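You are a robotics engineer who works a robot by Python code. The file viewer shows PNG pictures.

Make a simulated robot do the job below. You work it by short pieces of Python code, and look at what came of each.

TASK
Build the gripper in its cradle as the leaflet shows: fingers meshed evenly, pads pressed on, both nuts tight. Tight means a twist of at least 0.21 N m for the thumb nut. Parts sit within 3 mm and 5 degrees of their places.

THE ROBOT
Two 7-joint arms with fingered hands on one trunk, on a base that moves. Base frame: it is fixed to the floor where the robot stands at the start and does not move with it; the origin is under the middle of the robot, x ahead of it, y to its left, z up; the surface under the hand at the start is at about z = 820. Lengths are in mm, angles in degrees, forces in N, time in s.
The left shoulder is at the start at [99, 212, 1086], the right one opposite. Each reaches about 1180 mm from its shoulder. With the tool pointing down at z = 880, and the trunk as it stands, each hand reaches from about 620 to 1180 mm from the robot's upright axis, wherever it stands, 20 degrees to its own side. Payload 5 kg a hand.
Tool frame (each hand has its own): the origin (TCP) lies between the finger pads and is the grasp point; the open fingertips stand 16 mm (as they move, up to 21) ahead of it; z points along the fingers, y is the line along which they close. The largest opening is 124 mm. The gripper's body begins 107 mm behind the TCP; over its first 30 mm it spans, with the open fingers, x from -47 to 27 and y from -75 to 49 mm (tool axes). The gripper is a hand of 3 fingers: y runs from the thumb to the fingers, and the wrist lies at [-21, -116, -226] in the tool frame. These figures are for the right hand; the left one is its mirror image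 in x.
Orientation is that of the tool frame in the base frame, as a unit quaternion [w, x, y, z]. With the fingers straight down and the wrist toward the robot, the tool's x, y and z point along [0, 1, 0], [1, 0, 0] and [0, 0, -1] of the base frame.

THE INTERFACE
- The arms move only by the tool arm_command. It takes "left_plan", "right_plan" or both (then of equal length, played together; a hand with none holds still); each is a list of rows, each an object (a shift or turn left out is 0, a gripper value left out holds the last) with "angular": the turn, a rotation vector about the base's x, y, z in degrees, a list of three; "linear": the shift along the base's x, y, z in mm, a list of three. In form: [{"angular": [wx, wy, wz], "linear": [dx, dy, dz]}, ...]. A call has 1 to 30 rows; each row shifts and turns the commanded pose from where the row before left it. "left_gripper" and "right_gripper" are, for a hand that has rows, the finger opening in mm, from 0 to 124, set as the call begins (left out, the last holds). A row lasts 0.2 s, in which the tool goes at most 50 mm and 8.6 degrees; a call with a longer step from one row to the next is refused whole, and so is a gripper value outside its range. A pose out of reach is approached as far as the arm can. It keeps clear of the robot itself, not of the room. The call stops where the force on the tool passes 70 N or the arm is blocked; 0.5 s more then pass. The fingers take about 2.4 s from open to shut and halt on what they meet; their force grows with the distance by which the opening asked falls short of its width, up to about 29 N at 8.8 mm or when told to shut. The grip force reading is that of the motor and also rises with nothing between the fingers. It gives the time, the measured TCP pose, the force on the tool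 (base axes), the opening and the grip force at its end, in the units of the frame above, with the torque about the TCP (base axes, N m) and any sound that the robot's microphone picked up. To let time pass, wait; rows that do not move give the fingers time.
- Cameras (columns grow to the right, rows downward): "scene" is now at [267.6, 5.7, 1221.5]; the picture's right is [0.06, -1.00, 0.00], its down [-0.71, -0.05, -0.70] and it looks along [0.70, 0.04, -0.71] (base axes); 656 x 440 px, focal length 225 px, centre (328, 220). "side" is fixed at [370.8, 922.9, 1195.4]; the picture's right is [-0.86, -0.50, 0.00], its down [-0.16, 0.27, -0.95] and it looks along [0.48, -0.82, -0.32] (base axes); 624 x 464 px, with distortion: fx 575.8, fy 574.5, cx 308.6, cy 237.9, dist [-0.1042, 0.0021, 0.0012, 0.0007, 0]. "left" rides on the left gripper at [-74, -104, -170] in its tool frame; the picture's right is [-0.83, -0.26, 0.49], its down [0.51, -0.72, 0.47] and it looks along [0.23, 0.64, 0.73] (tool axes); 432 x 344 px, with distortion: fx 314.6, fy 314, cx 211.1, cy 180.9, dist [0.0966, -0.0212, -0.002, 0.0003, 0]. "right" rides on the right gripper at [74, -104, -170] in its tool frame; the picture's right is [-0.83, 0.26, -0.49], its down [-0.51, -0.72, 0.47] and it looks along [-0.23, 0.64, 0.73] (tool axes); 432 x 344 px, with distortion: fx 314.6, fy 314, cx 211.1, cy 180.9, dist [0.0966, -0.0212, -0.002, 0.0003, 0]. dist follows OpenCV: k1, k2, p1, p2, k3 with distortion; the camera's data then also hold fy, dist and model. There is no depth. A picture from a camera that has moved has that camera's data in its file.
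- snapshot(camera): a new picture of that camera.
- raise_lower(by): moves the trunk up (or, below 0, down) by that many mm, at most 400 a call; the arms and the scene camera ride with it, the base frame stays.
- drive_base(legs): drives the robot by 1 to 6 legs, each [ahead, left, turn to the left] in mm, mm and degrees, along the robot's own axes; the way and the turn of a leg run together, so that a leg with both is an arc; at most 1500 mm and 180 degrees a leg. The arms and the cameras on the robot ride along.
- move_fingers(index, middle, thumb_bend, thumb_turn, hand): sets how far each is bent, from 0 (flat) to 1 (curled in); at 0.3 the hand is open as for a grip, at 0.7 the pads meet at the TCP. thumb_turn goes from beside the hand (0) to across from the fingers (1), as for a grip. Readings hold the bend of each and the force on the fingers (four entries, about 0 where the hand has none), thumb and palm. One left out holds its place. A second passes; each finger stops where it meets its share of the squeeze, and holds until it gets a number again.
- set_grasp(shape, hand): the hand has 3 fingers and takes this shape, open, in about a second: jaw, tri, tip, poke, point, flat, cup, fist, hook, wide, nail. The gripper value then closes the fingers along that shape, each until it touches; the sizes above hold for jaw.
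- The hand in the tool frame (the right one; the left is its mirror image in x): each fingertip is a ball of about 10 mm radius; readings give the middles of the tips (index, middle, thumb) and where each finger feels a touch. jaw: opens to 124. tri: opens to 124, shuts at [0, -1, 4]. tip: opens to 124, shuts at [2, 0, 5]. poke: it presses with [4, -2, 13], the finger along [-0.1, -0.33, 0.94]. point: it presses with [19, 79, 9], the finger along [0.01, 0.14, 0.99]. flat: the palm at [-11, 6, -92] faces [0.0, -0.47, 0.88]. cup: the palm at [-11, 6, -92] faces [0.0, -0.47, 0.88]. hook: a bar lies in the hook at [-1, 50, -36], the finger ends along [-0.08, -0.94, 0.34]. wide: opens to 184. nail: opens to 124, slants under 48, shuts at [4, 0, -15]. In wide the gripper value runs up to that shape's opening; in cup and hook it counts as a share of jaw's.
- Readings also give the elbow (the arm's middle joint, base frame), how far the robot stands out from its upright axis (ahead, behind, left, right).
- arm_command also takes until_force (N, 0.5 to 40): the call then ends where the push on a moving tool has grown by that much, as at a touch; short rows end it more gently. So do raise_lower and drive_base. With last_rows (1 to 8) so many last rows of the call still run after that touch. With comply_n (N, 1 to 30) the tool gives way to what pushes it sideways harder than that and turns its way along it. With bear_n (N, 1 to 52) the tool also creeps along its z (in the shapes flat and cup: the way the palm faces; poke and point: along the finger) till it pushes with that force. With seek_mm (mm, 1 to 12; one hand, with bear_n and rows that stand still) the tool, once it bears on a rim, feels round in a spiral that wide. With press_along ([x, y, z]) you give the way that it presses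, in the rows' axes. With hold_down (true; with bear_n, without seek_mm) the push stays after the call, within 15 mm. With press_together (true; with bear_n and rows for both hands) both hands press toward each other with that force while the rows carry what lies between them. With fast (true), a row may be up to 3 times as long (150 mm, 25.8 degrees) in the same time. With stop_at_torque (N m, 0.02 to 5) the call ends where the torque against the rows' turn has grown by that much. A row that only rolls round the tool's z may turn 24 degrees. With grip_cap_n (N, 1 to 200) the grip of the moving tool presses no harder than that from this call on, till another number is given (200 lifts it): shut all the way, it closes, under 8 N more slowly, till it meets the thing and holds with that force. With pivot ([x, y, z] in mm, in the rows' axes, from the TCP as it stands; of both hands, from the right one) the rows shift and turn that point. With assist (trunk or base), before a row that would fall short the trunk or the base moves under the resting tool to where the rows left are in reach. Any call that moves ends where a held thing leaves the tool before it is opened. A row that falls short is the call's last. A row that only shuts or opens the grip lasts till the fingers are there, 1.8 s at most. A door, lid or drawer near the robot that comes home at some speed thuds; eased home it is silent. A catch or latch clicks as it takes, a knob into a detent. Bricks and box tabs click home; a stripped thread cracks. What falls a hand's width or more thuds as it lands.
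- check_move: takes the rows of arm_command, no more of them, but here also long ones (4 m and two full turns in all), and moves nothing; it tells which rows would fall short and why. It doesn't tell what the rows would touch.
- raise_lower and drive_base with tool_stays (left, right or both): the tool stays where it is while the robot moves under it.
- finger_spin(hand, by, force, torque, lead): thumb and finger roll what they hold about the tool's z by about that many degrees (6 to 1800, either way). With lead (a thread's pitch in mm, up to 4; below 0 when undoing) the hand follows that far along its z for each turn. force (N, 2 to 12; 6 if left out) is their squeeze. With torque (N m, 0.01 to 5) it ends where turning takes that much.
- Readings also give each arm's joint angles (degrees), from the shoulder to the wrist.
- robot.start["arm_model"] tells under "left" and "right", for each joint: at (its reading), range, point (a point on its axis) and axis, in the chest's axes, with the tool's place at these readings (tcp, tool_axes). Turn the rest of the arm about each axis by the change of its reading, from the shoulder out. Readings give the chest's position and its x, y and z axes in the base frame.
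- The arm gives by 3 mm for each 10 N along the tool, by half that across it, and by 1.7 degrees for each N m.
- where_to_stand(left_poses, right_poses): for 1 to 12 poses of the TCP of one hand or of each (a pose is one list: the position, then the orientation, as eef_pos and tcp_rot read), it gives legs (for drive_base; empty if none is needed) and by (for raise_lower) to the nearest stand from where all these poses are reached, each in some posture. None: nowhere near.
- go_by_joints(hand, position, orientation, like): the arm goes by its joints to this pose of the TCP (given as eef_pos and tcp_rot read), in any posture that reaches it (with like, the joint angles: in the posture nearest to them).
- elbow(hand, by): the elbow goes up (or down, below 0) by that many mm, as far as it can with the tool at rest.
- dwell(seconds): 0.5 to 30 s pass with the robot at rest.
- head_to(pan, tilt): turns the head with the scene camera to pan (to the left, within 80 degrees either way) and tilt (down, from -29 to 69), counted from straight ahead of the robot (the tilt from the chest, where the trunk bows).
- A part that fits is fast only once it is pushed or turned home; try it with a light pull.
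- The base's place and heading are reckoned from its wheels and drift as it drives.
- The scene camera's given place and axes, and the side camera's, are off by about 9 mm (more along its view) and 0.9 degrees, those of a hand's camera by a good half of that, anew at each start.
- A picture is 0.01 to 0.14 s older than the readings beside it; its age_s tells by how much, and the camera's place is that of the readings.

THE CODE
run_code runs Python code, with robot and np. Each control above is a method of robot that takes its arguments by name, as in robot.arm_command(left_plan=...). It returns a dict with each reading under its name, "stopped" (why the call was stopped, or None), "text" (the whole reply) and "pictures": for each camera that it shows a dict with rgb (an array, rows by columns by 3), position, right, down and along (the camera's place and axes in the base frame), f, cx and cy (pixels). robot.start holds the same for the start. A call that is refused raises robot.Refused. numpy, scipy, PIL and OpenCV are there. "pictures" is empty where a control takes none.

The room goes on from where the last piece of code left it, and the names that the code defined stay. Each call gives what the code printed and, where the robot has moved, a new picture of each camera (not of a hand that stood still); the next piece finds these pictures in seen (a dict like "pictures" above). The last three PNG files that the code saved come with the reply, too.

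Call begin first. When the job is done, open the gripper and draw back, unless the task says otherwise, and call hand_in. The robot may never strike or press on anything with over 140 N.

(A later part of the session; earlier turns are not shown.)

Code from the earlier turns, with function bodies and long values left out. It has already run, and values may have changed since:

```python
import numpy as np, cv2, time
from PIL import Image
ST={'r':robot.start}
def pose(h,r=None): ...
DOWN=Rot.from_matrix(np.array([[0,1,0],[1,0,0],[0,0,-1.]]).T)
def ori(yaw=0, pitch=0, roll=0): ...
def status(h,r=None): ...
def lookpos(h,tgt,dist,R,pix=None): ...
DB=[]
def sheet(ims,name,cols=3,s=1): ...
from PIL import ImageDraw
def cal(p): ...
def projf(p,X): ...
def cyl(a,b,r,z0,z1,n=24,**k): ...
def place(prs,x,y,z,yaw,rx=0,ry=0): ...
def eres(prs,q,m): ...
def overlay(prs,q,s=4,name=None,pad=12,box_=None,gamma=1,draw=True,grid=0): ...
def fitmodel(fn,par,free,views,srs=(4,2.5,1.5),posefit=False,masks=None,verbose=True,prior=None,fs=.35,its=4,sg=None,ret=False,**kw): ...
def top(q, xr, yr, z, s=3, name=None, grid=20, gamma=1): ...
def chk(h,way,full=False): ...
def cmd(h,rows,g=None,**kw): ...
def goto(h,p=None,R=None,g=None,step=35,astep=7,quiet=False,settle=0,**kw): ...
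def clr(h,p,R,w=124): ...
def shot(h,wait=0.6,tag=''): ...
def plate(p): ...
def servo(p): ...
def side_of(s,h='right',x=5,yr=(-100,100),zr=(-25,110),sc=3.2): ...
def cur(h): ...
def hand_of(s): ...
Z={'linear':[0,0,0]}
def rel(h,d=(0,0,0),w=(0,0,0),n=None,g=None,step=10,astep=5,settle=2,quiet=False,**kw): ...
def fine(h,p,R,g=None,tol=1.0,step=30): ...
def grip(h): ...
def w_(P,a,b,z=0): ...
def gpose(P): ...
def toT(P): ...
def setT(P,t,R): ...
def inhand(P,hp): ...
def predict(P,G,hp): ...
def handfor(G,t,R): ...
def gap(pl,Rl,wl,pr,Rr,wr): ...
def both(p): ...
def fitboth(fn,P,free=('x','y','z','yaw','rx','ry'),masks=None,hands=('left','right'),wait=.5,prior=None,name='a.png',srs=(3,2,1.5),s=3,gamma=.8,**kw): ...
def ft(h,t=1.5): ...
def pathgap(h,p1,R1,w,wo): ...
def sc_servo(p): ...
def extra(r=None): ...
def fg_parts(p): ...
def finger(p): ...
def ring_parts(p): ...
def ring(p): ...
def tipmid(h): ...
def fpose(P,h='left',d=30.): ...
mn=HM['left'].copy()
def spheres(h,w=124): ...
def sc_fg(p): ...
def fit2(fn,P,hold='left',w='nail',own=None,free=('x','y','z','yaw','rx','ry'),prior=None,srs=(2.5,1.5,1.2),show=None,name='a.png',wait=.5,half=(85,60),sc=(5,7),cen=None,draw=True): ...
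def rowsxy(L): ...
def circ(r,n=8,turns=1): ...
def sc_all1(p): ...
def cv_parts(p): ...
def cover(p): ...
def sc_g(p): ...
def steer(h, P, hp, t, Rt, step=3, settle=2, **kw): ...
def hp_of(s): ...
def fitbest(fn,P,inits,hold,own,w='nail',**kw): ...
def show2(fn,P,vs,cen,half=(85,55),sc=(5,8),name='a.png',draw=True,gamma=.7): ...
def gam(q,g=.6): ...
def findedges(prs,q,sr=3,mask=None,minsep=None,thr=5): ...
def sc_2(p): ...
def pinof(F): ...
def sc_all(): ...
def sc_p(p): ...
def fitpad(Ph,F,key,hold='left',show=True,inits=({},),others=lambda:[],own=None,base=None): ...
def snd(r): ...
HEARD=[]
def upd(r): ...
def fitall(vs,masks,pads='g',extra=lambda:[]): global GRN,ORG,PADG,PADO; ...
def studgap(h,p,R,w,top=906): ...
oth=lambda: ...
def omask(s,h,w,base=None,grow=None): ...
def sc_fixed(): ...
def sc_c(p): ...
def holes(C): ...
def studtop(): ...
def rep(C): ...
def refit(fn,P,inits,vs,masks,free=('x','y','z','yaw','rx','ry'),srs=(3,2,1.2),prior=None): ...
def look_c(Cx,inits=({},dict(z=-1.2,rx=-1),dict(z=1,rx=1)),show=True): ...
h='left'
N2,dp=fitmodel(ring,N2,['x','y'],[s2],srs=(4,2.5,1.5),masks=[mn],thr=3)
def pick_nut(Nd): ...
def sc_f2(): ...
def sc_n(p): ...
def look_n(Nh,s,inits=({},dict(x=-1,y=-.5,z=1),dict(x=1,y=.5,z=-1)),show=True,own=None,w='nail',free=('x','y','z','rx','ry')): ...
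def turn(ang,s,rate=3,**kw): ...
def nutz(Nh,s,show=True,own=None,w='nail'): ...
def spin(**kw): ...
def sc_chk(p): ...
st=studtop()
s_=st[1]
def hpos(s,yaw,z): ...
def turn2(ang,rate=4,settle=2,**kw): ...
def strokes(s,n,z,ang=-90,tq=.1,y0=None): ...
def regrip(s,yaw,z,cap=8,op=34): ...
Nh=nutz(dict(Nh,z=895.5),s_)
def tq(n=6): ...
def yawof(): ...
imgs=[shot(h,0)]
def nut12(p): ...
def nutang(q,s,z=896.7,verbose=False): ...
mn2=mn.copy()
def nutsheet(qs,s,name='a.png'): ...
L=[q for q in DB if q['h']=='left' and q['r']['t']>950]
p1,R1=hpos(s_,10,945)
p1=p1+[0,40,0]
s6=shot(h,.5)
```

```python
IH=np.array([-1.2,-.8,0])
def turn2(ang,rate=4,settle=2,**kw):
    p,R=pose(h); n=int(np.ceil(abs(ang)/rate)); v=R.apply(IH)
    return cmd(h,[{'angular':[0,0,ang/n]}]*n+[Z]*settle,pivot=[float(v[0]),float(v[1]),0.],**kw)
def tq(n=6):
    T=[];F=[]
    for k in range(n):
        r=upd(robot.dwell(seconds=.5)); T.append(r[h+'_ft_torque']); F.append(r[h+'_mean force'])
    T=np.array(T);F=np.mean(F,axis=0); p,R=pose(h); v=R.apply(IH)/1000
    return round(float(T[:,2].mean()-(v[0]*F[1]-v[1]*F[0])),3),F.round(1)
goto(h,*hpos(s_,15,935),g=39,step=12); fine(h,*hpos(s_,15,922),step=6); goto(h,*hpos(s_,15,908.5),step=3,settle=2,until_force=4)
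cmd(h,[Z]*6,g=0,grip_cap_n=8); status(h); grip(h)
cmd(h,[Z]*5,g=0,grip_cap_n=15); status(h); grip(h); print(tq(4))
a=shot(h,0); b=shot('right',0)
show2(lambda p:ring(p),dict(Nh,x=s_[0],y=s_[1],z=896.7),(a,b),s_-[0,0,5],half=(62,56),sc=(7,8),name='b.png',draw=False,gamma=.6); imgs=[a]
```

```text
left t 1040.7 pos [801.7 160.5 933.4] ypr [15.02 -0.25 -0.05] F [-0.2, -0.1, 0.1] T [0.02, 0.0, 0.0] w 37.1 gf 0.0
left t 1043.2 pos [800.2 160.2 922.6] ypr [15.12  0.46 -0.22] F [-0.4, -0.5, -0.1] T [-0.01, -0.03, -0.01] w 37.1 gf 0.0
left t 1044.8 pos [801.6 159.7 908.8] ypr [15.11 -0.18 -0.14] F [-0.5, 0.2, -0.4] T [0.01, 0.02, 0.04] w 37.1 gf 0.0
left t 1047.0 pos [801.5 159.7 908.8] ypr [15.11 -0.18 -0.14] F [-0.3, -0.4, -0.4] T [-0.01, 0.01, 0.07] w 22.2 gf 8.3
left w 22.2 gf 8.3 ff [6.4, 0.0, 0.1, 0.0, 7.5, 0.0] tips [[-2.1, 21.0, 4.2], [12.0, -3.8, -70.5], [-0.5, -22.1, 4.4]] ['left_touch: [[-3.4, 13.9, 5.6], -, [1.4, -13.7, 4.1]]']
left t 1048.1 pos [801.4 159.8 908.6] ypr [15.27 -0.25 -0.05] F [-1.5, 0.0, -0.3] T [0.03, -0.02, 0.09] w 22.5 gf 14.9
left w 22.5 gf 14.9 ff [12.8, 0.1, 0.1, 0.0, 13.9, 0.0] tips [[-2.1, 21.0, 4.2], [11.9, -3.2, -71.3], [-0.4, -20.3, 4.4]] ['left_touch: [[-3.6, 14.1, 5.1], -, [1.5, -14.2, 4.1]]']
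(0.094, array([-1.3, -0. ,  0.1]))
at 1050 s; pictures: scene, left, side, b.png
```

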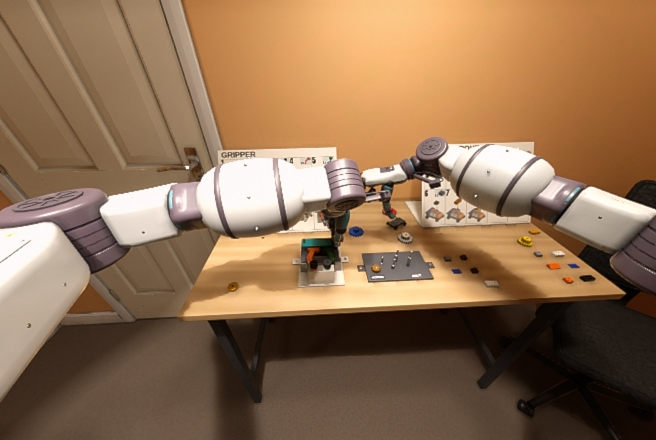

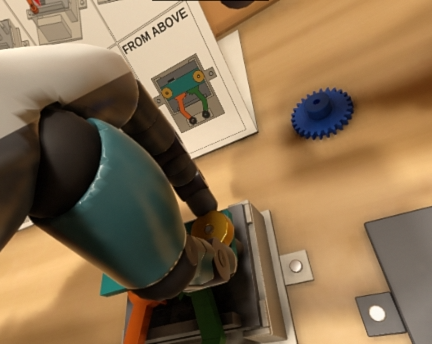

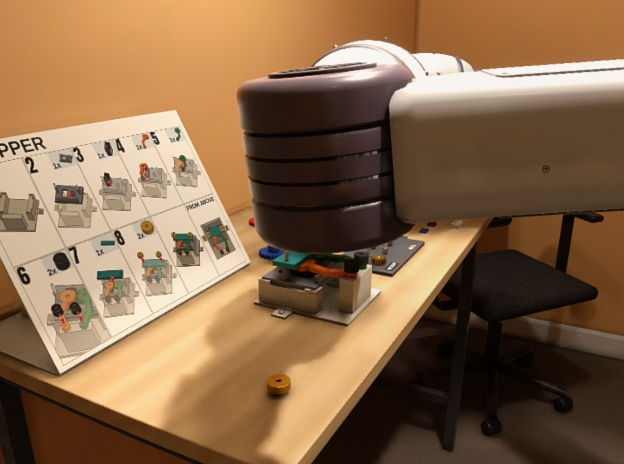

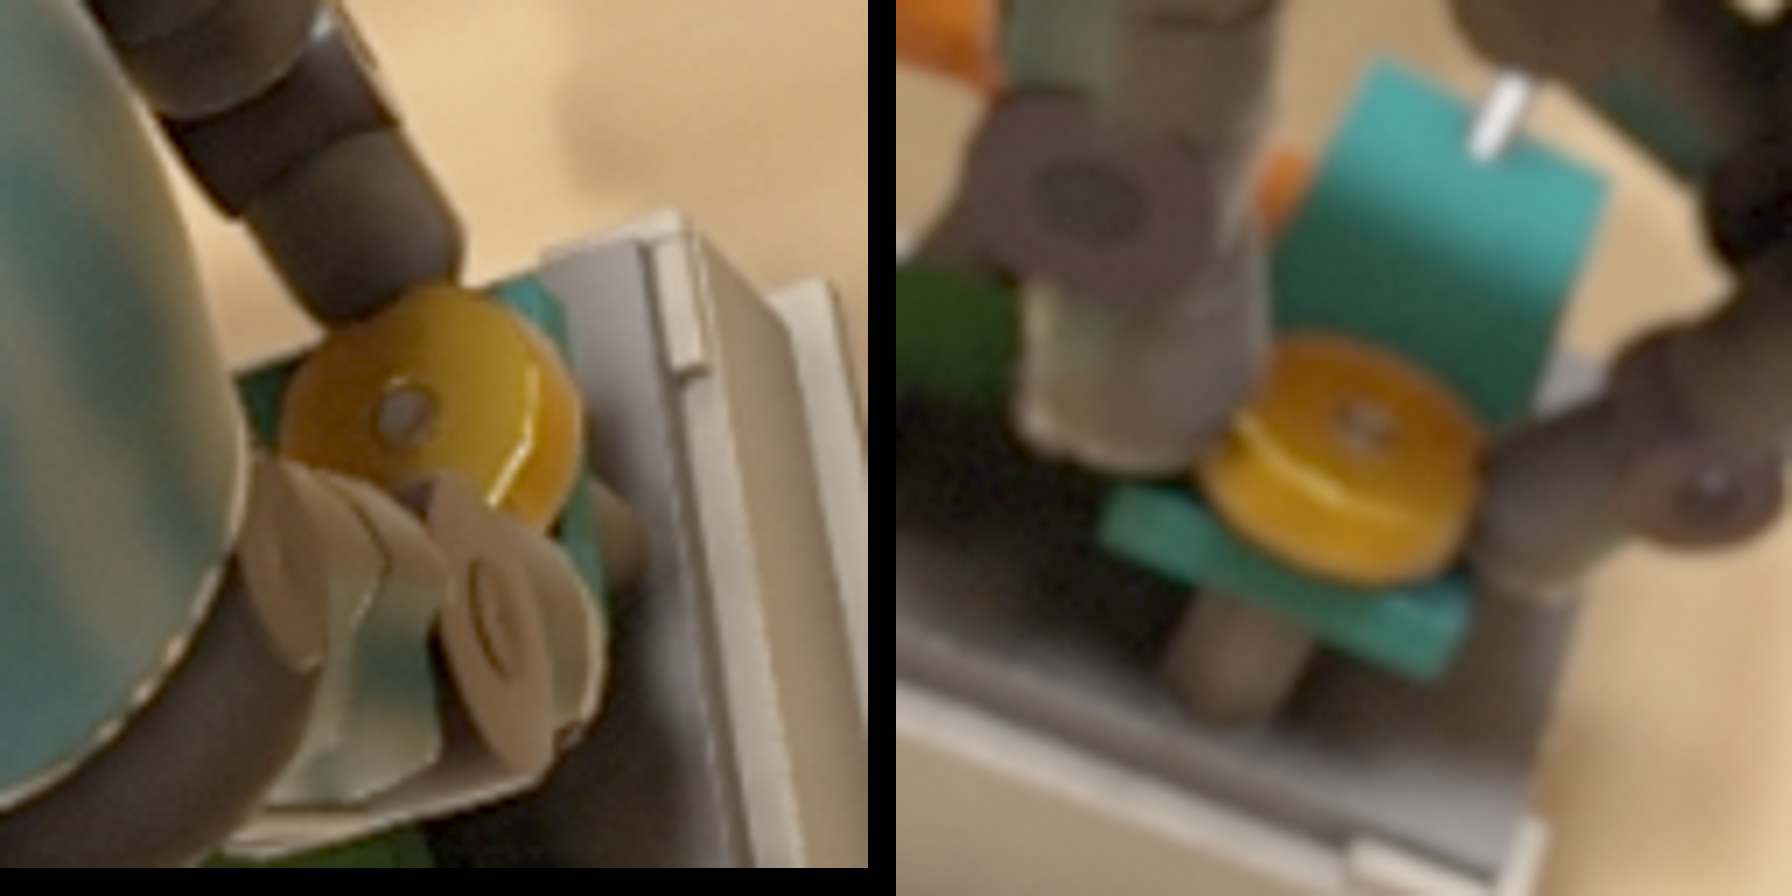

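```python
cmd(h,[Z]*4,g=0,grip_cap_n=20); grip(h); print(tq(4))
for k in range(8):
    r=turn2(-3,rate=1.5,settle=1); t1=r['left_ft_torque'][2]; t_=tq(4); print(round(yawof(),1),t1,t_,r['left_width'],r['left_grasp_force'],[l for l in ST['r']['text'].split('\n') if 'left_touch' in l])
    if t_[0]>.27: break
grip(h); imgs.append(shot(h,0))
def nutview(qs,s,name='a.png',z=906.7):
    ims=[]
    for q in qs:
        im=top(cal(q),(s[0]-18,s[0]+18),(s[1]-18,s[1]+18),z,13,None,grid=0,gamma=.55); ImageDraw.Draw(im).text((5,5),'t=%.0f'%q['r']['t'],fill=(255,255,255)); ims.append(im)
    sheet(ims,name,min(4,len(ims)))
nutview([s6]+imgs,s_)
```

```text
left w 21.2 gf 20.0 ff [18.2, 0.0, 0.1, 0.0, 19.0, 0.0] tips [[-1.9, 20.0, 4.9], [11.9, -3.2, -71.3], [-0.6, -20.8, 2.9]] ['left_touch: [[-4.0, 13.9, 4.6], -, [0.8, -14.4, 2.1]]']
(0.119, array([-1.1,  0.8, -0.2]))
12.5 0.18 (0.165, array([-1.6,  1. , -0.1])) 20.9 19.9 ['left_touch: [[-3.9, 14.5, 4.6], -, [0.2, -13.5, 4.4]]']
9.5 0.13 (0.149, array([-2.8,  1.3,  1.3])) 20.9 20.2 ['left_touch: [[-2.5, 13.3, 5.6], -, [-0.8, -14.6, 3.8]]']
6.3 0.13 (0.166, array([-2.5,  0.2,  2.2])) 21.0 20.3 ['left_touch: [[-2.6, 12.9, 4.9], -, [-0.3, -13.9, 4.1]]']
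3.5 0.16 (0.168, array([-0.8, -0.1,  2.4])) 21.0 20.3 ['left_touch: [[-2.5, 13.8, 4.8], -, [-0.7, -13.5, 4.4]]']
0.6 0.18 (0.183, array([-0.4,  0.2,  2.6])) 20.9 20.0 ['left_touch: [[-1.9, 13.6, 4.4], -, [-1.2, -14.1, 3.9]]']
-2.8 0.09 (0.072, array([-1.9, -3.2, -0.1])) 20.6 19.5 ['left_touch: [[0.1, 12.6, 4.5], -, [1.0, -13.9, 2.9]]']
-6.0 0.05 (0.061, array([-2.5, -2.1,  1. ])) 21.1 19.8 ['left_touch: [[-0.8, 13.6, 4.2], -, [0.9, -13.9, 3.9]]']
-8.9 0.04 (0.086, array([-2.2, -1.7, -0.1])) 20.9 19.5 ['left_touch: [[-2.6, 12.7, 5.3], -, [-0.3, -12.8, 4.3]]']
left w 20.9 gf 20.3 ff [16.2, 0.0, 0.0, 0.1, 19.4, 0.0] tips [[-2.8, 19.9, 5.1], [11.9, -3.2, -71.3], [-1.6, -21.7, 4.2]] ['left_touch: [[-2.6, 12.7, 5.3], -, [-0.3, -12.8, 4.3]]']
at 1075 s; pictures: scene, left, side, a.png
```

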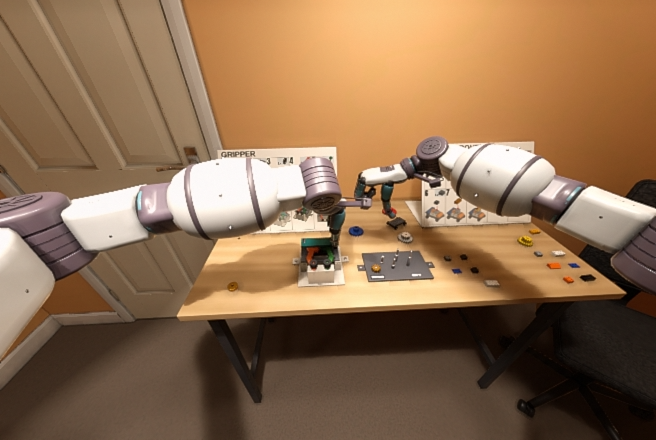

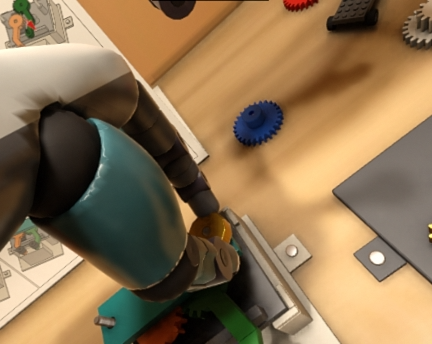

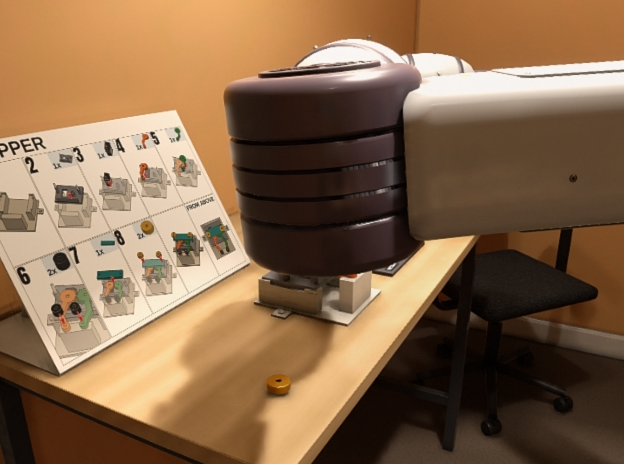

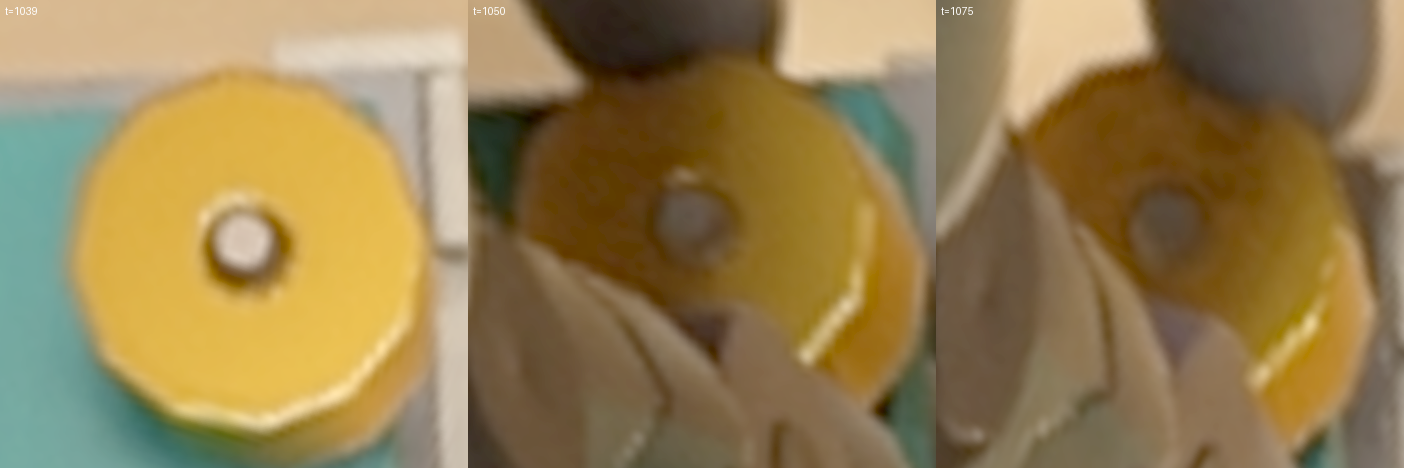

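```python
print([round(gap(*hpos(s_,y,908),30,*pose('right'),'curl')) for y in (15,25,35)])
cmd(h,[Z]*3,g=37); goto(h,*hpos(s_,25,909.5),step=3,astep=6,settle=1); fine(h,*hpos(s_,25,908.5),step=3)
cmd(h,[Z]*5,g=0,grip_cap_n=10); imgs=[shot(h,0)]
cmd(h,[Z]*6,g=0,grip_cap_n=200); status(h); grip(h); print(tq(4))
def tighten(nmax,goal,step=3):
    log=[]
    for k in range(nmax):
        r=turn2(-step,rate=1.5,settle=1); t1=r['left_ft_torque'][2]; t_=tq(4); print(round(yawof(),1),t1,t_,r['left_width'],r['left_grasp_force'],ST['r']['left_finger forces'][::4],[l[12:] for l in ST['r']['text'].split('\n') if 'left_touch' in l])
        log.append(t_[0]); imgs.append(shot(h,0))
        if t_[0]>goal or r['stopped']: break
    return log
log=tighten(14,.275)
nutview(imgs[::2][:8],s_)
```

```text
[46, 50, 54]
left t 1079.0 pos [799.9 161.8 910. ] ypr [24.81  0.16 -0.03] F [0.3, 0.3, 0.6] T [0.01, 0.0, 0.02] w 35.3 gf 0.0
left t 1081.2 pos [800.6 159.1 908.9] ypr [24.91  0.1   0.06] F [0.3, -0.1, -0.3] T [-0.01, 0.0, 0.04] w 35.3 gf 0.0
left t 1084.4 pos [800.6 159.1 909. ] ypr [24.75  0.25  0.03] F [-0.7, -0.6, -0.5] T [0.05, -0.06, 0.01] w 18.8 gf 29.0
left w 18.8 gf 29.0 ff [29.0, 0.1, 0.0, 0.0, 27.6, 0.1] tips [[-1.9, 18.7, 4.9], [11.9, -2.4, -71.3], [-0.5, -19.6, 2.9]] ['left_touch: [[-1.3, 14.0, 6.0], -, [-0.6, -13.0, 2.4]]']
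(0.003, array([-0.4, -0.3,  0.2]))
22.2 0.1 (0.075, array([-0.2, -1.3, -0. ])) 18.9 28.7 [29.9, 27.7] ['[[-1.8, 14.1, 6.6], -, [-0.6, -12.4, 2.7]]']
19.1 0.07 (0.096, array([-0.7,  0. ,  0. ])) 18.9 28.8 [27.8, 27.6] ['[[-2.2, 12.1, 5.1], -, [-1.3, -14.1, 2.7]]']
16.4 0.18 (0.159, array([-1.5, -0.1, -0. ])) 18.9 29.4 [27.6, 28.8] ['[[-1.6, 13.1, 5.0], -, [-1.3, -12.6, 2.9]]']
13.1 0.16 (0.112, array([-0.2, -1.7, -0. ])) 18.7 29.0 [27.9, 28.2] ['[[-1.6, 13.1, 5.1], -, [-0.4, -13.6, 2.7]]']
10.4 0.19 (0.124, array([-0.4, -2.3, -0.1])) 19.6 28.6 [27.6, 28.2] ['[[-2.2, 13.1, 5.1], -, [-0.8, -13.1, 2.3]]']
7.4 0.16 (0.17, array([-0.7, -1.5,  0.2])) 19.5 29.3 [27.0, 27.7] ['[[-1.4, 12.8, 5.3], -, [-1.1, -12.1, 3.0]]']
4.3 0.2 (0.219, array([-1. , -0.1,  0. ])) 19.1 28.8 [26.2, 27.1] ['[[-3.1, 13.5, 4.9], -, [-1.1, -13.7, 2.2]]']
1.5 0.22 (0.228, array([-0.6, -0.3,  0.1])) 19.1 28.5 [26.5, 27.0] ['[[-2.1, 13.2, 6.0], -, [-0.7, -13.7, 3.1]]']
-1.8 0.23 (0.22, array([-0.5, -0.7,  0. ])) 19.1 29.2 [26.7, 27.0] ['[[-2.8, 13.0, 5.3], -, [-0.6, -13.7, 2.9]]']
-4.4 0.24 (0.248, array([-0.5, -0.3, -0. ])) 19.1 28.7 [26.7, 27.1] ['[[-4.2, 12.4, 5.6], -, [-0.6, -13.0, 3.2]]']
-7.7 0.23 (0.255, array([-0.1,  0.3, -0. ])) 19.1 28.5 [26.8, 27.2] ['[[-3.2, 12.8, 5.0], -, [-0.9, -13.3, 3.3]]']
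-10.7 0.25 (0.263, array([-2.5, -0.1, -0.1])) 19.1 28.9 [26.0, 28.6] ['[[-2.4, 13.0, 5.1], -, [-1.3, -12.8, 2.4]]']
-13.6 0.23 (0.257, array([-1.1,  1. , -0.1])) 19.1 29.2 [26.5, 27.7] ['[[-2.8, 12.6, 5.2], -, [-1.0, -12.9, 3.6]]']
-16.6 0.24 (0.263, array([-0.5,  0.3, -0.1])) 19.1 29.1 [26.8, 27.7] ['[[-3.2, 12.8, 5.2], -, [-1.3, -13.0, 2.9]]']
at 1125 s; pictures: scene, left, side, a.png
```

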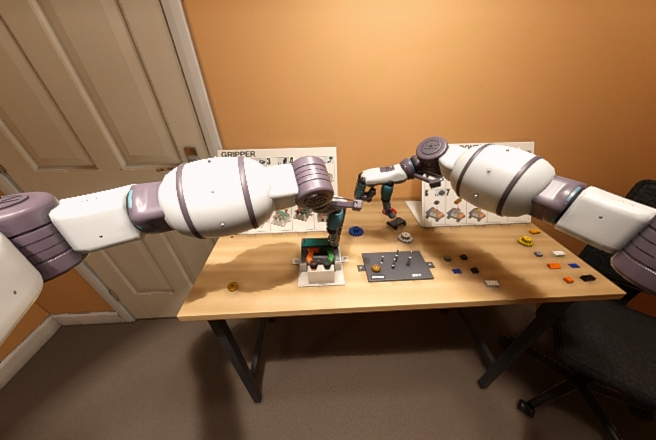

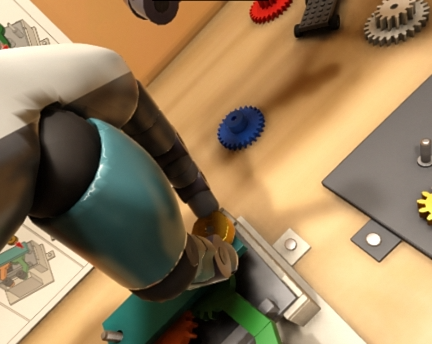

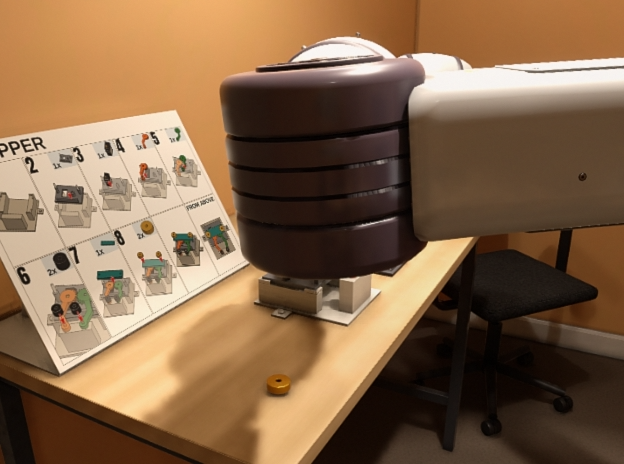

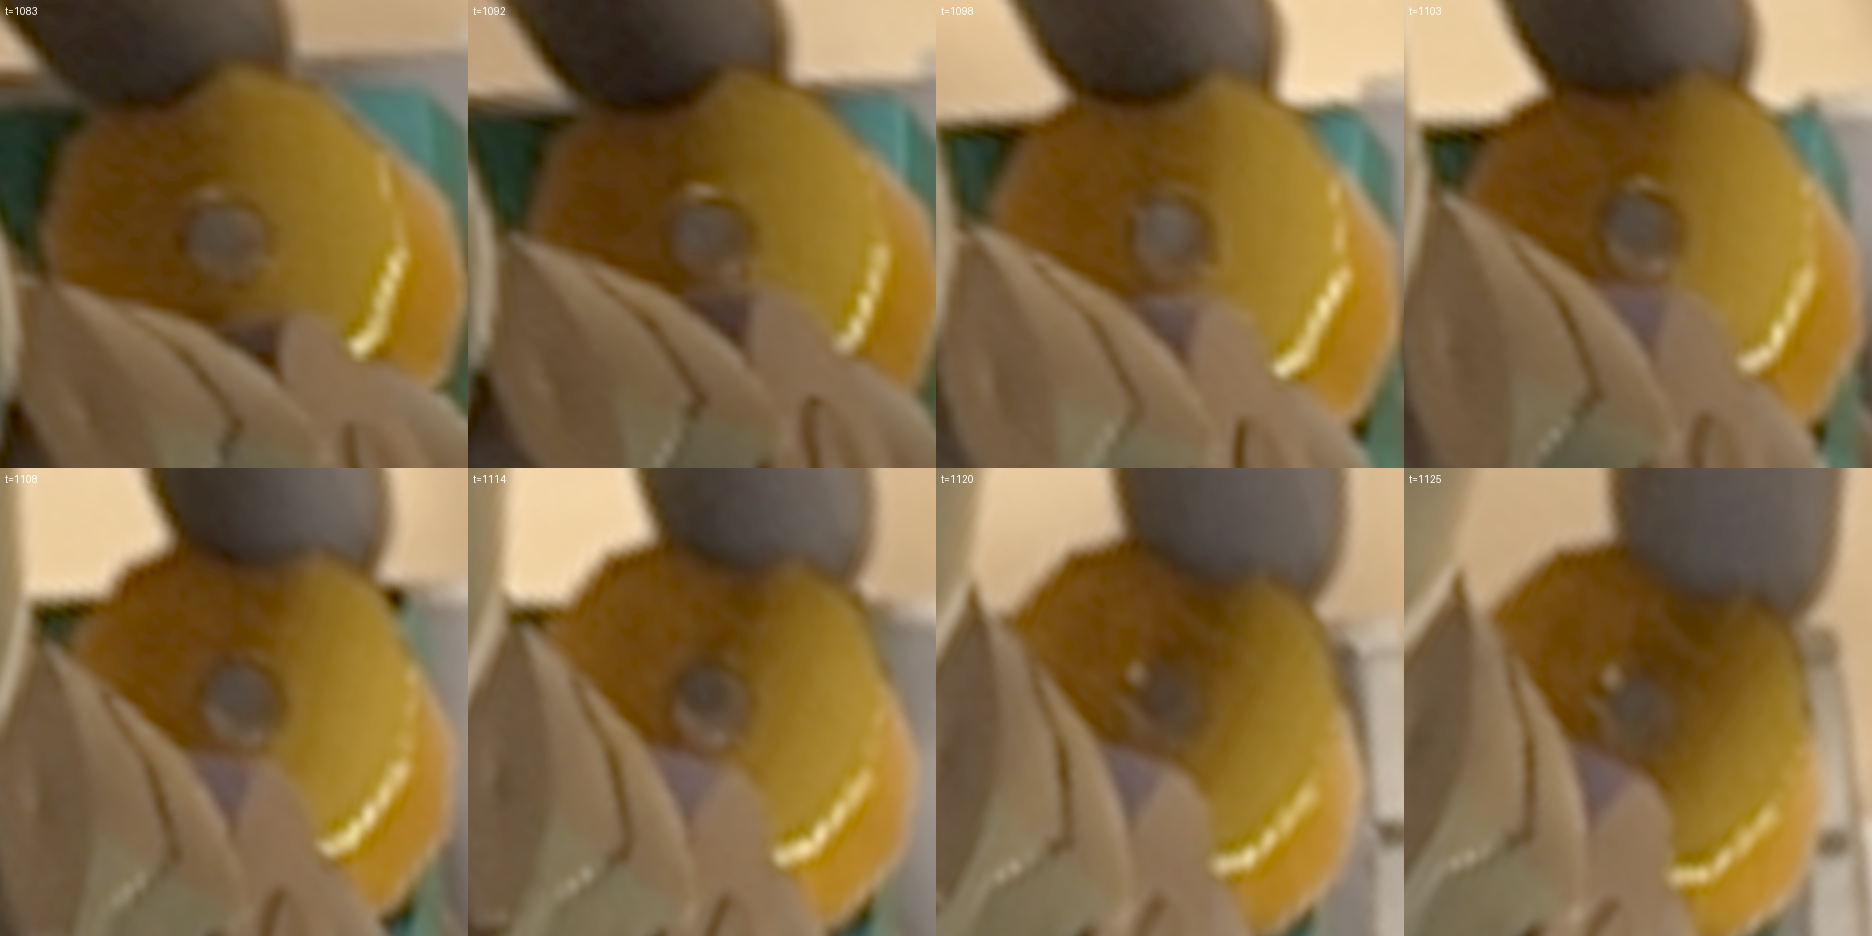

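```python
imgs=[imgs[-1]]
log=tighten(5,.283); print(tq(10))
nutview(imgs,s_)
```

```text
-19.7 0.28 (0.25, array([-0.5, -0.4, -0. ])) 19.1 29.3 [26.8, 27.0] ['[[-3.0, 13.0, 4.7], -, [-0.4, -12.8, 2.6]]']
-22.4 0.33 (0.312, array([-0.5, -0.4,  0.1])) 19.1 28.6 [27.1, 27.6] ['[[-3.6, 12.7, 3.9], -, [-0.8, -12.6, 3.3]]']
(0.309, array([-0.5, -0.3,  0. ]))
at 1136 s; pictures: scene, left, side, a.png
```

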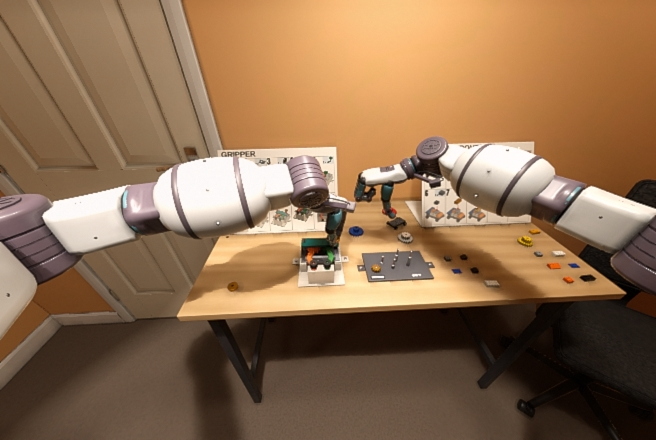

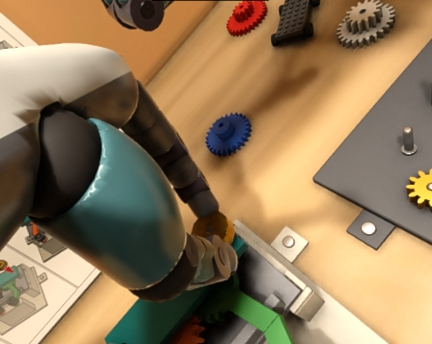

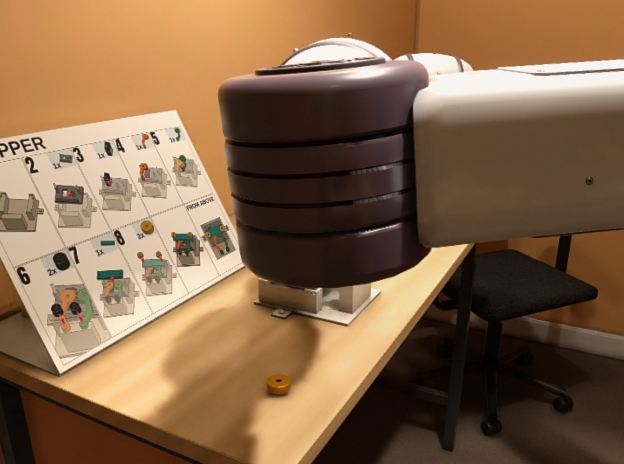

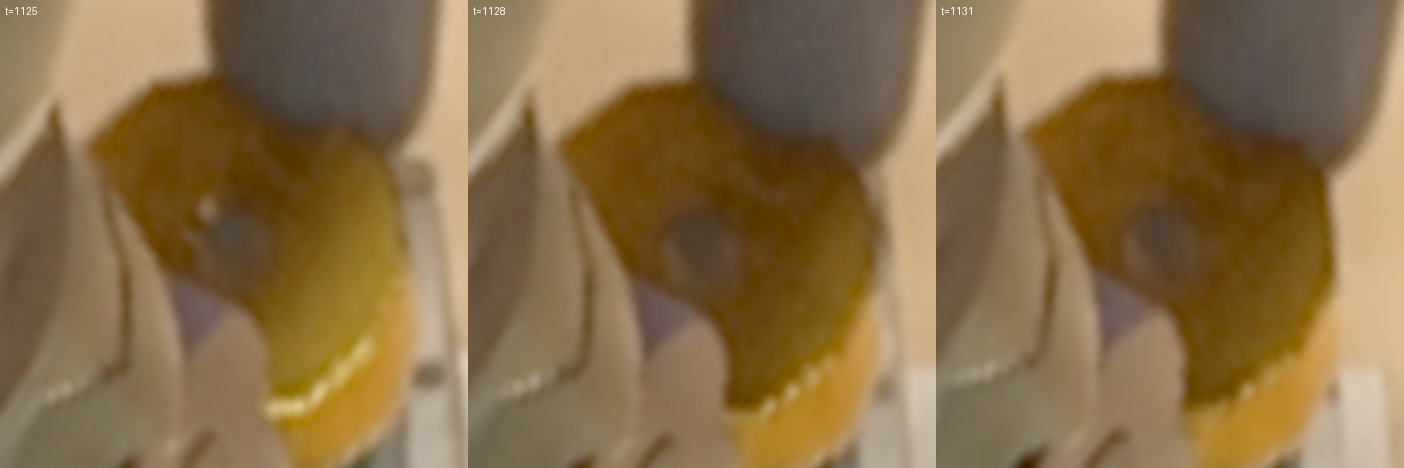

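```python
cmd(h,[Z]*4,g=37,grip_cap_n=10); status(h); rel(h,(0,0,22),step=5); print(HEARD)
NUTS=[dict(N2,x=s_[0],y=s_[1],z=896.5,rx=0,ry=0,yaw=0.,r=13.5)]
goto(h,np.array([790,260,950.]),ori(0),step=20)
goto(h,np.array([700,440,930.]),ori(0),step=30)
upd(robot.set_grasp(shape='nail',hand=h)); upd(robot.dwell(seconds=1)); cmd(h,[Z]*12,g=39); grip(h); print(tipmid(h))
s2_=st[0]
RW=ori(85,22); PW=lookpos('right',s2_+[0,0,0],300,RW,(105,165)); print(PW,clr('right',PW,RW,'curl'),[round(gap(s2_+[0,4,z_],ori(yl),'nail',PW,RW,'curl')) for yl in (25,0,-30,-65,-80) for z_ in (-18,25)])
chk('right',[(PW,RW)])
R0=ori(0)
goto(h,np.array([698,474,900.]),R0,settle=1); s1=shot(h,.7)
goto(h,np.array([687,450,852.]),R0,step=15,settle=1); s2=shot(h,.7)
N1,dp=fitmodel(ring,dict(N2,x=686.,y=444.5,z=825.,r=13.6),['x','y'],[s1,s2],srs=(6,4,2.5,1.5),masks=[mn]*2,thr=4)
ims=[]
for q in (s1,s2):
    u=projf(cal(q),np.array([N1['x'],N1['y'],N1['z']+5])); ims.append(overlay(ring(N1),cal(q),10,gamma=.7,box_=(u[0]-38,u[1]-38,u[0]+38,u[1]+38)))
sheet(ims,'a.png',2)
```

```text
left t 1138.0 pos [801.3 160.  908.6] ypr [-23.     0.16   0.03] F [-0.7, 0.8, 0.1] T [0.02, 0.01, 0.0] w 37.7 gf 0.0
left t 1139.4 pos [801.6 159.3 932.3] ypr [-23.     0.16   0.03] F [-0.3, 0.3, -0.2] T [0.01, 0.0, 0.02] w 37.4 gf 0.1
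[(636.2, 'heard: snap')]
left t 1141.1 pos [789.9 258.5 949.4] ypr [-0.08 -0.32 -0.32] F [0.6, -0.7, -1.7] T [0.0, 0.01, -0.01] w 37.4 gf 0.2
left t 1143.0 pos [700.1 442.9 928.1] ypr [-0.16  0.08 -0.08] F [0.9, 0.2, -0.1] T [-0.05, 0.0, -0.01] w 37.4 gf 0.1
left w 37.7 gf 0.1 ff [0.0, 0.1, 0.1, 0.0, 0.0, 0.1] tips [[-4.3, 29.0, -13.7], [11.6, -5.4, -56.1], [-3.2, -30.2, -15.3]] []
[ -3.75  -0.6  -14.5 ]
[882.87 156.88 954.66] {'leaf': 103, 'leaf2': 181, 'wall': 209, 'zmin': 923} [63, 66, 54, 55, 51, 33, 49, 38, 48, 49]
right every row is in reach
left t 1150.1 pos [697.4 474.1 901. ] ypr [ 0.32  0.16 -0.16] F [-0.4, 0.4, -0.3] T [-0.01, 0.03, -0.01] w 37.7 gf 0.1
left t 1152.2 pos [687.2 448.9 851.4] ypr [-0.16  0.08 -0.08] F [-0.5, 0.7, 0.1] T [0.02, -0.01, -0.02] w 37.7 gf 0.0
x=686.21(0.15) y=446.12(0.14)
 n [39, 22] med [0.35 0.2 ]
at 1153 s; pictures: scene, left, side, a.png
```

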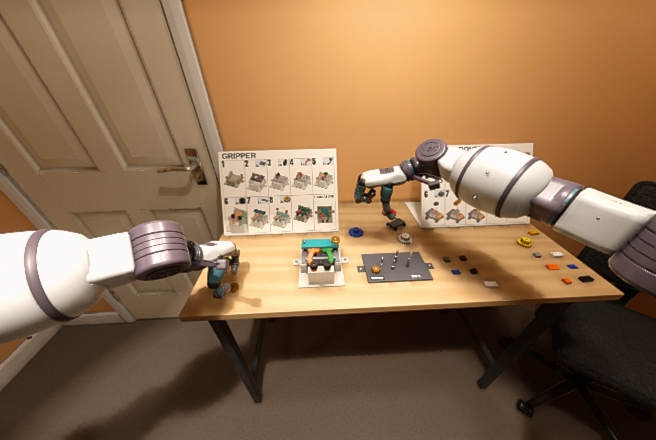

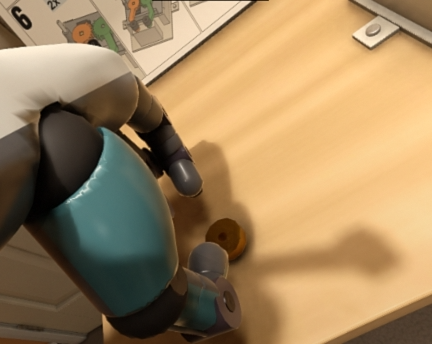

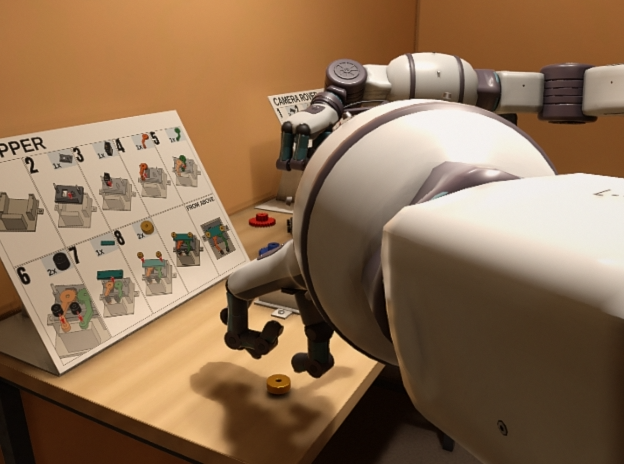

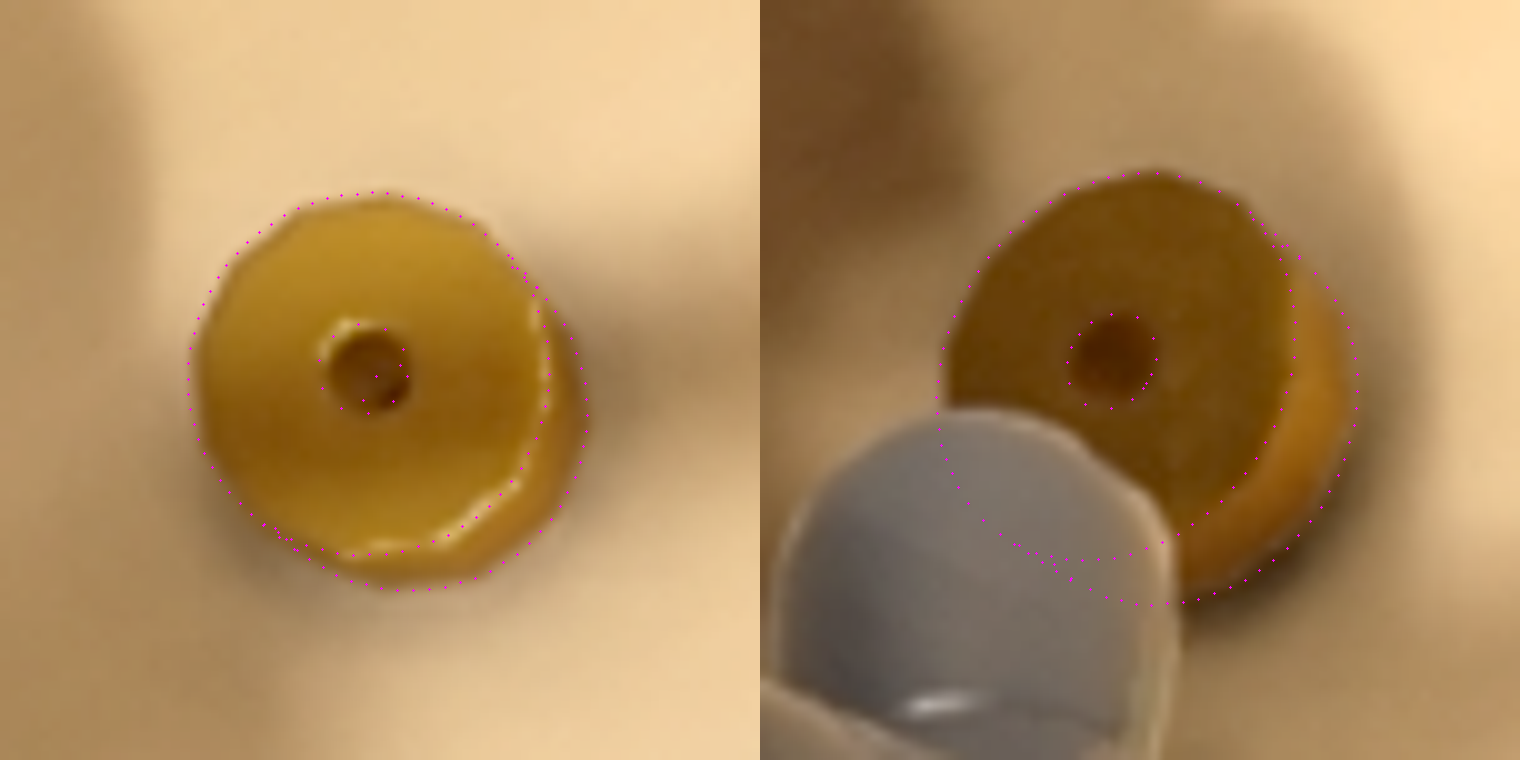

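```python
goto('right',PW,RW,step=20,settle=1)
tgt=np.array([N1['x'],N1['y'],0])-R0.apply([-4.8,-1.2,0]); print(tgt)
fine(h,np.array([tgt[0],tgt[1],836.]),R0,step=8)
goto(h,np.array([tgt[0],tgt[1],821.]),R0,step=4,settle=2,until_force=5)
s4=shot(h,.5)
Nd,dp=fitmodel(ring,N1,['x','y'],[s4],srs=(4,2.5,1.5),masks=[mn],thr=3)
p,R=pose(h); e=R.inv().apply(np.array([Nd['x'],Nd['y'],Nd['z']])-p); print(e)
if abs(e[0]+4.8)>.9 or abs(e[1]+1.2)>1.5:
    d=R.apply([e[0]+4.8,e[1]+1.2,0]); rel(h,(d[0],d[1],0),step=1)
def pick_nut(Nd):
    cmd(h,[Z]*8,bear_n=3); status(h); grip(h)
    cmd(h,[Z]*10,g=0,grip_cap_n=5,bear_n=3); status(h); grip(h)
    cmd(h,[Z]*4,g=0,grip_cap_n=8,bear_n=3); status(h); grip(h)
    rel(h,(0,0,20),step=5); grip(h)
    s5=shot(h,1.5); p,R=pose(h); grip(h)
    Nh,dp=fitmodel(ring,dict(Nd,z=p[2]+9,rx=0,ry=0),['x','y','z','rx','ry'],[s5],srs=(4,2.5,1.5),masks=[mn],thr=3,prior=dict(x=1,y=1,z=.7,rx=3,ry=3))
    Gn=inhand(Nh,hp_of(s5)); print(Gn[0])
    u=projf(cal(s5),np.array([Nh['x'],Nh['y'],Nh['z']+5]))
    sheet([overlay(ring(Nh),cal(s5),8,gamma=.55,box_=(u[0]-55,u[1]-55,u[0]+55,u[1]+55))],'a.png',1)
    return Nh,Gn
Nh,Gn=pick_nut(Nd)
```

```text
right t 1154.3 pos [884.7 157.1 955.2] ypr [84.75 22.04 -0.03] F [-1.3, 0.1, 0.7] T [0.02, -0.03, 0.0] w 94.9 gf 0.0
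[687.41 450.92   0.  ]
left t 1156.7 pos [688.8 450.3 836.8] ypr [ 0.32  0.16 -0.16] F [0.0, 0.4, 0.6] T [0.0, -0.01, -0.03] w 37.7 gf 0.1
left t 1158.1 pos [686.9 451.1 820.3] ypr [-0.16  0.08 -0.08] F [0.6, 0.8, -0.1] T [0.01, -0.01, 0.06] w 37.7 gf 0.1
x=685.55(0.26) y=445.10(0.17)
 n [17] med [0.2]
[-6.01 -1.43 -4.49]
left t 1159.5 pos [687.  451.1 820.5] ypr [-0.16  0.08 -0.08] F [0.8, -0.3, 0.7] T [0.04, -0.02, -0.01] w 37.7 gf 0.0
left t 1161.3 pos [686.9 450.5 815.7] ypr [-0.16  0.16 -0.16] F [0.3, -0.3, 2.4] T [-0.02, -0.03, -0.04] w 38.8 gf 0.1
left w 38.8 gf 0.1 ff [1.8, 0.1, 0.0, 0.0, 0.4, 0.0] tips [[-4.1, 28.9, -15.1], [11.6, -5.4, -56.1], [-3.2, -30.2, -15.3]] ['left_touch: [[-8.8, 23.6, -5.1], -, [1.2, -25.3, -4.6]]']
left t 1163.5 pos [686.9 450.6 815.4] ypr [-0.16  0.16 -0.16] F [0.5, 0.9, 2.5] T [-0.07, -0.04, 0.03] w 22.4 gf 5.2
left w 22.4 gf 5.2 ff [7.5, 0.0, 0.0, 0.0, 4.1, 0.0] tips [[-5.5, 19.3, -14.9], [11.9, -3.5, -69.1], [-3.3, -23.1, -17.3]] ['left_touch: [[-7.2, 13.3, -10.8], -, [-4.1, -14.4, -16.6]]']
left t 1164.5 pos [687.  450.6 815.2] ypr [-0.16  0.16 -0.16] F [1.2, -0.1, 2.3] T [-0.03, 0.01, -0.01] w 21.4 gf 8.0
left w 21.4 gf 8.0 ff [9.1, 0.1, 0.0, 0.0, 6.8, 0.0] tips [[-5.4, 18.6, -14.9], [12.4, -3.6, -70.8], [-3.3, -23.1, -17.3]] ['left_touch: [[-4.7, 12.3, -13.5], -, [-4.1, -13.6, -16.7]]']
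left t 1165.8 pos [686.3 449.6 833.4] ypr [-0.16  0.08 -0.24] F [-0.2, 1.1, -1.5] T [-0.01, 0.01, 0.0] w 20.8 gf 8.5
left w 20.8 gf 8.5 ff [6.7, 0.0, 0.0, 0.0, 6.8, 0.0] tips [[-5.4, 18.6, -14.9], [12.4, -3.6, -70.8], [-3.3, -23.1, -17.3]] ['left_touch: [[-3.8, 11.8, -15.0], -, [-4.0, -14.3, -16.8]]']
left w 20.8 gf 8.1 ff [6.7, 0.0, 0.0, 0.0, 6.7, 0.0] tips [[-5.4, 18.6, -14.9], [12.4, -3.6, -70.8], [-3.3, -23.1, -17.3]] ['left_touch: [[-4.4, 12.1, -15.0], -, [-4.5, -14.0, -17.4]]']
x=685.27(0.58) y=444.38(0.34) z=841.78(0.64) rx=0.44(1.64) ry=-0.85(2.27)
 n [14] med [0.21]
[-5.2  -1.   -8.81]
at 1167 s; pictures: scene, right, left, side, a.png
```

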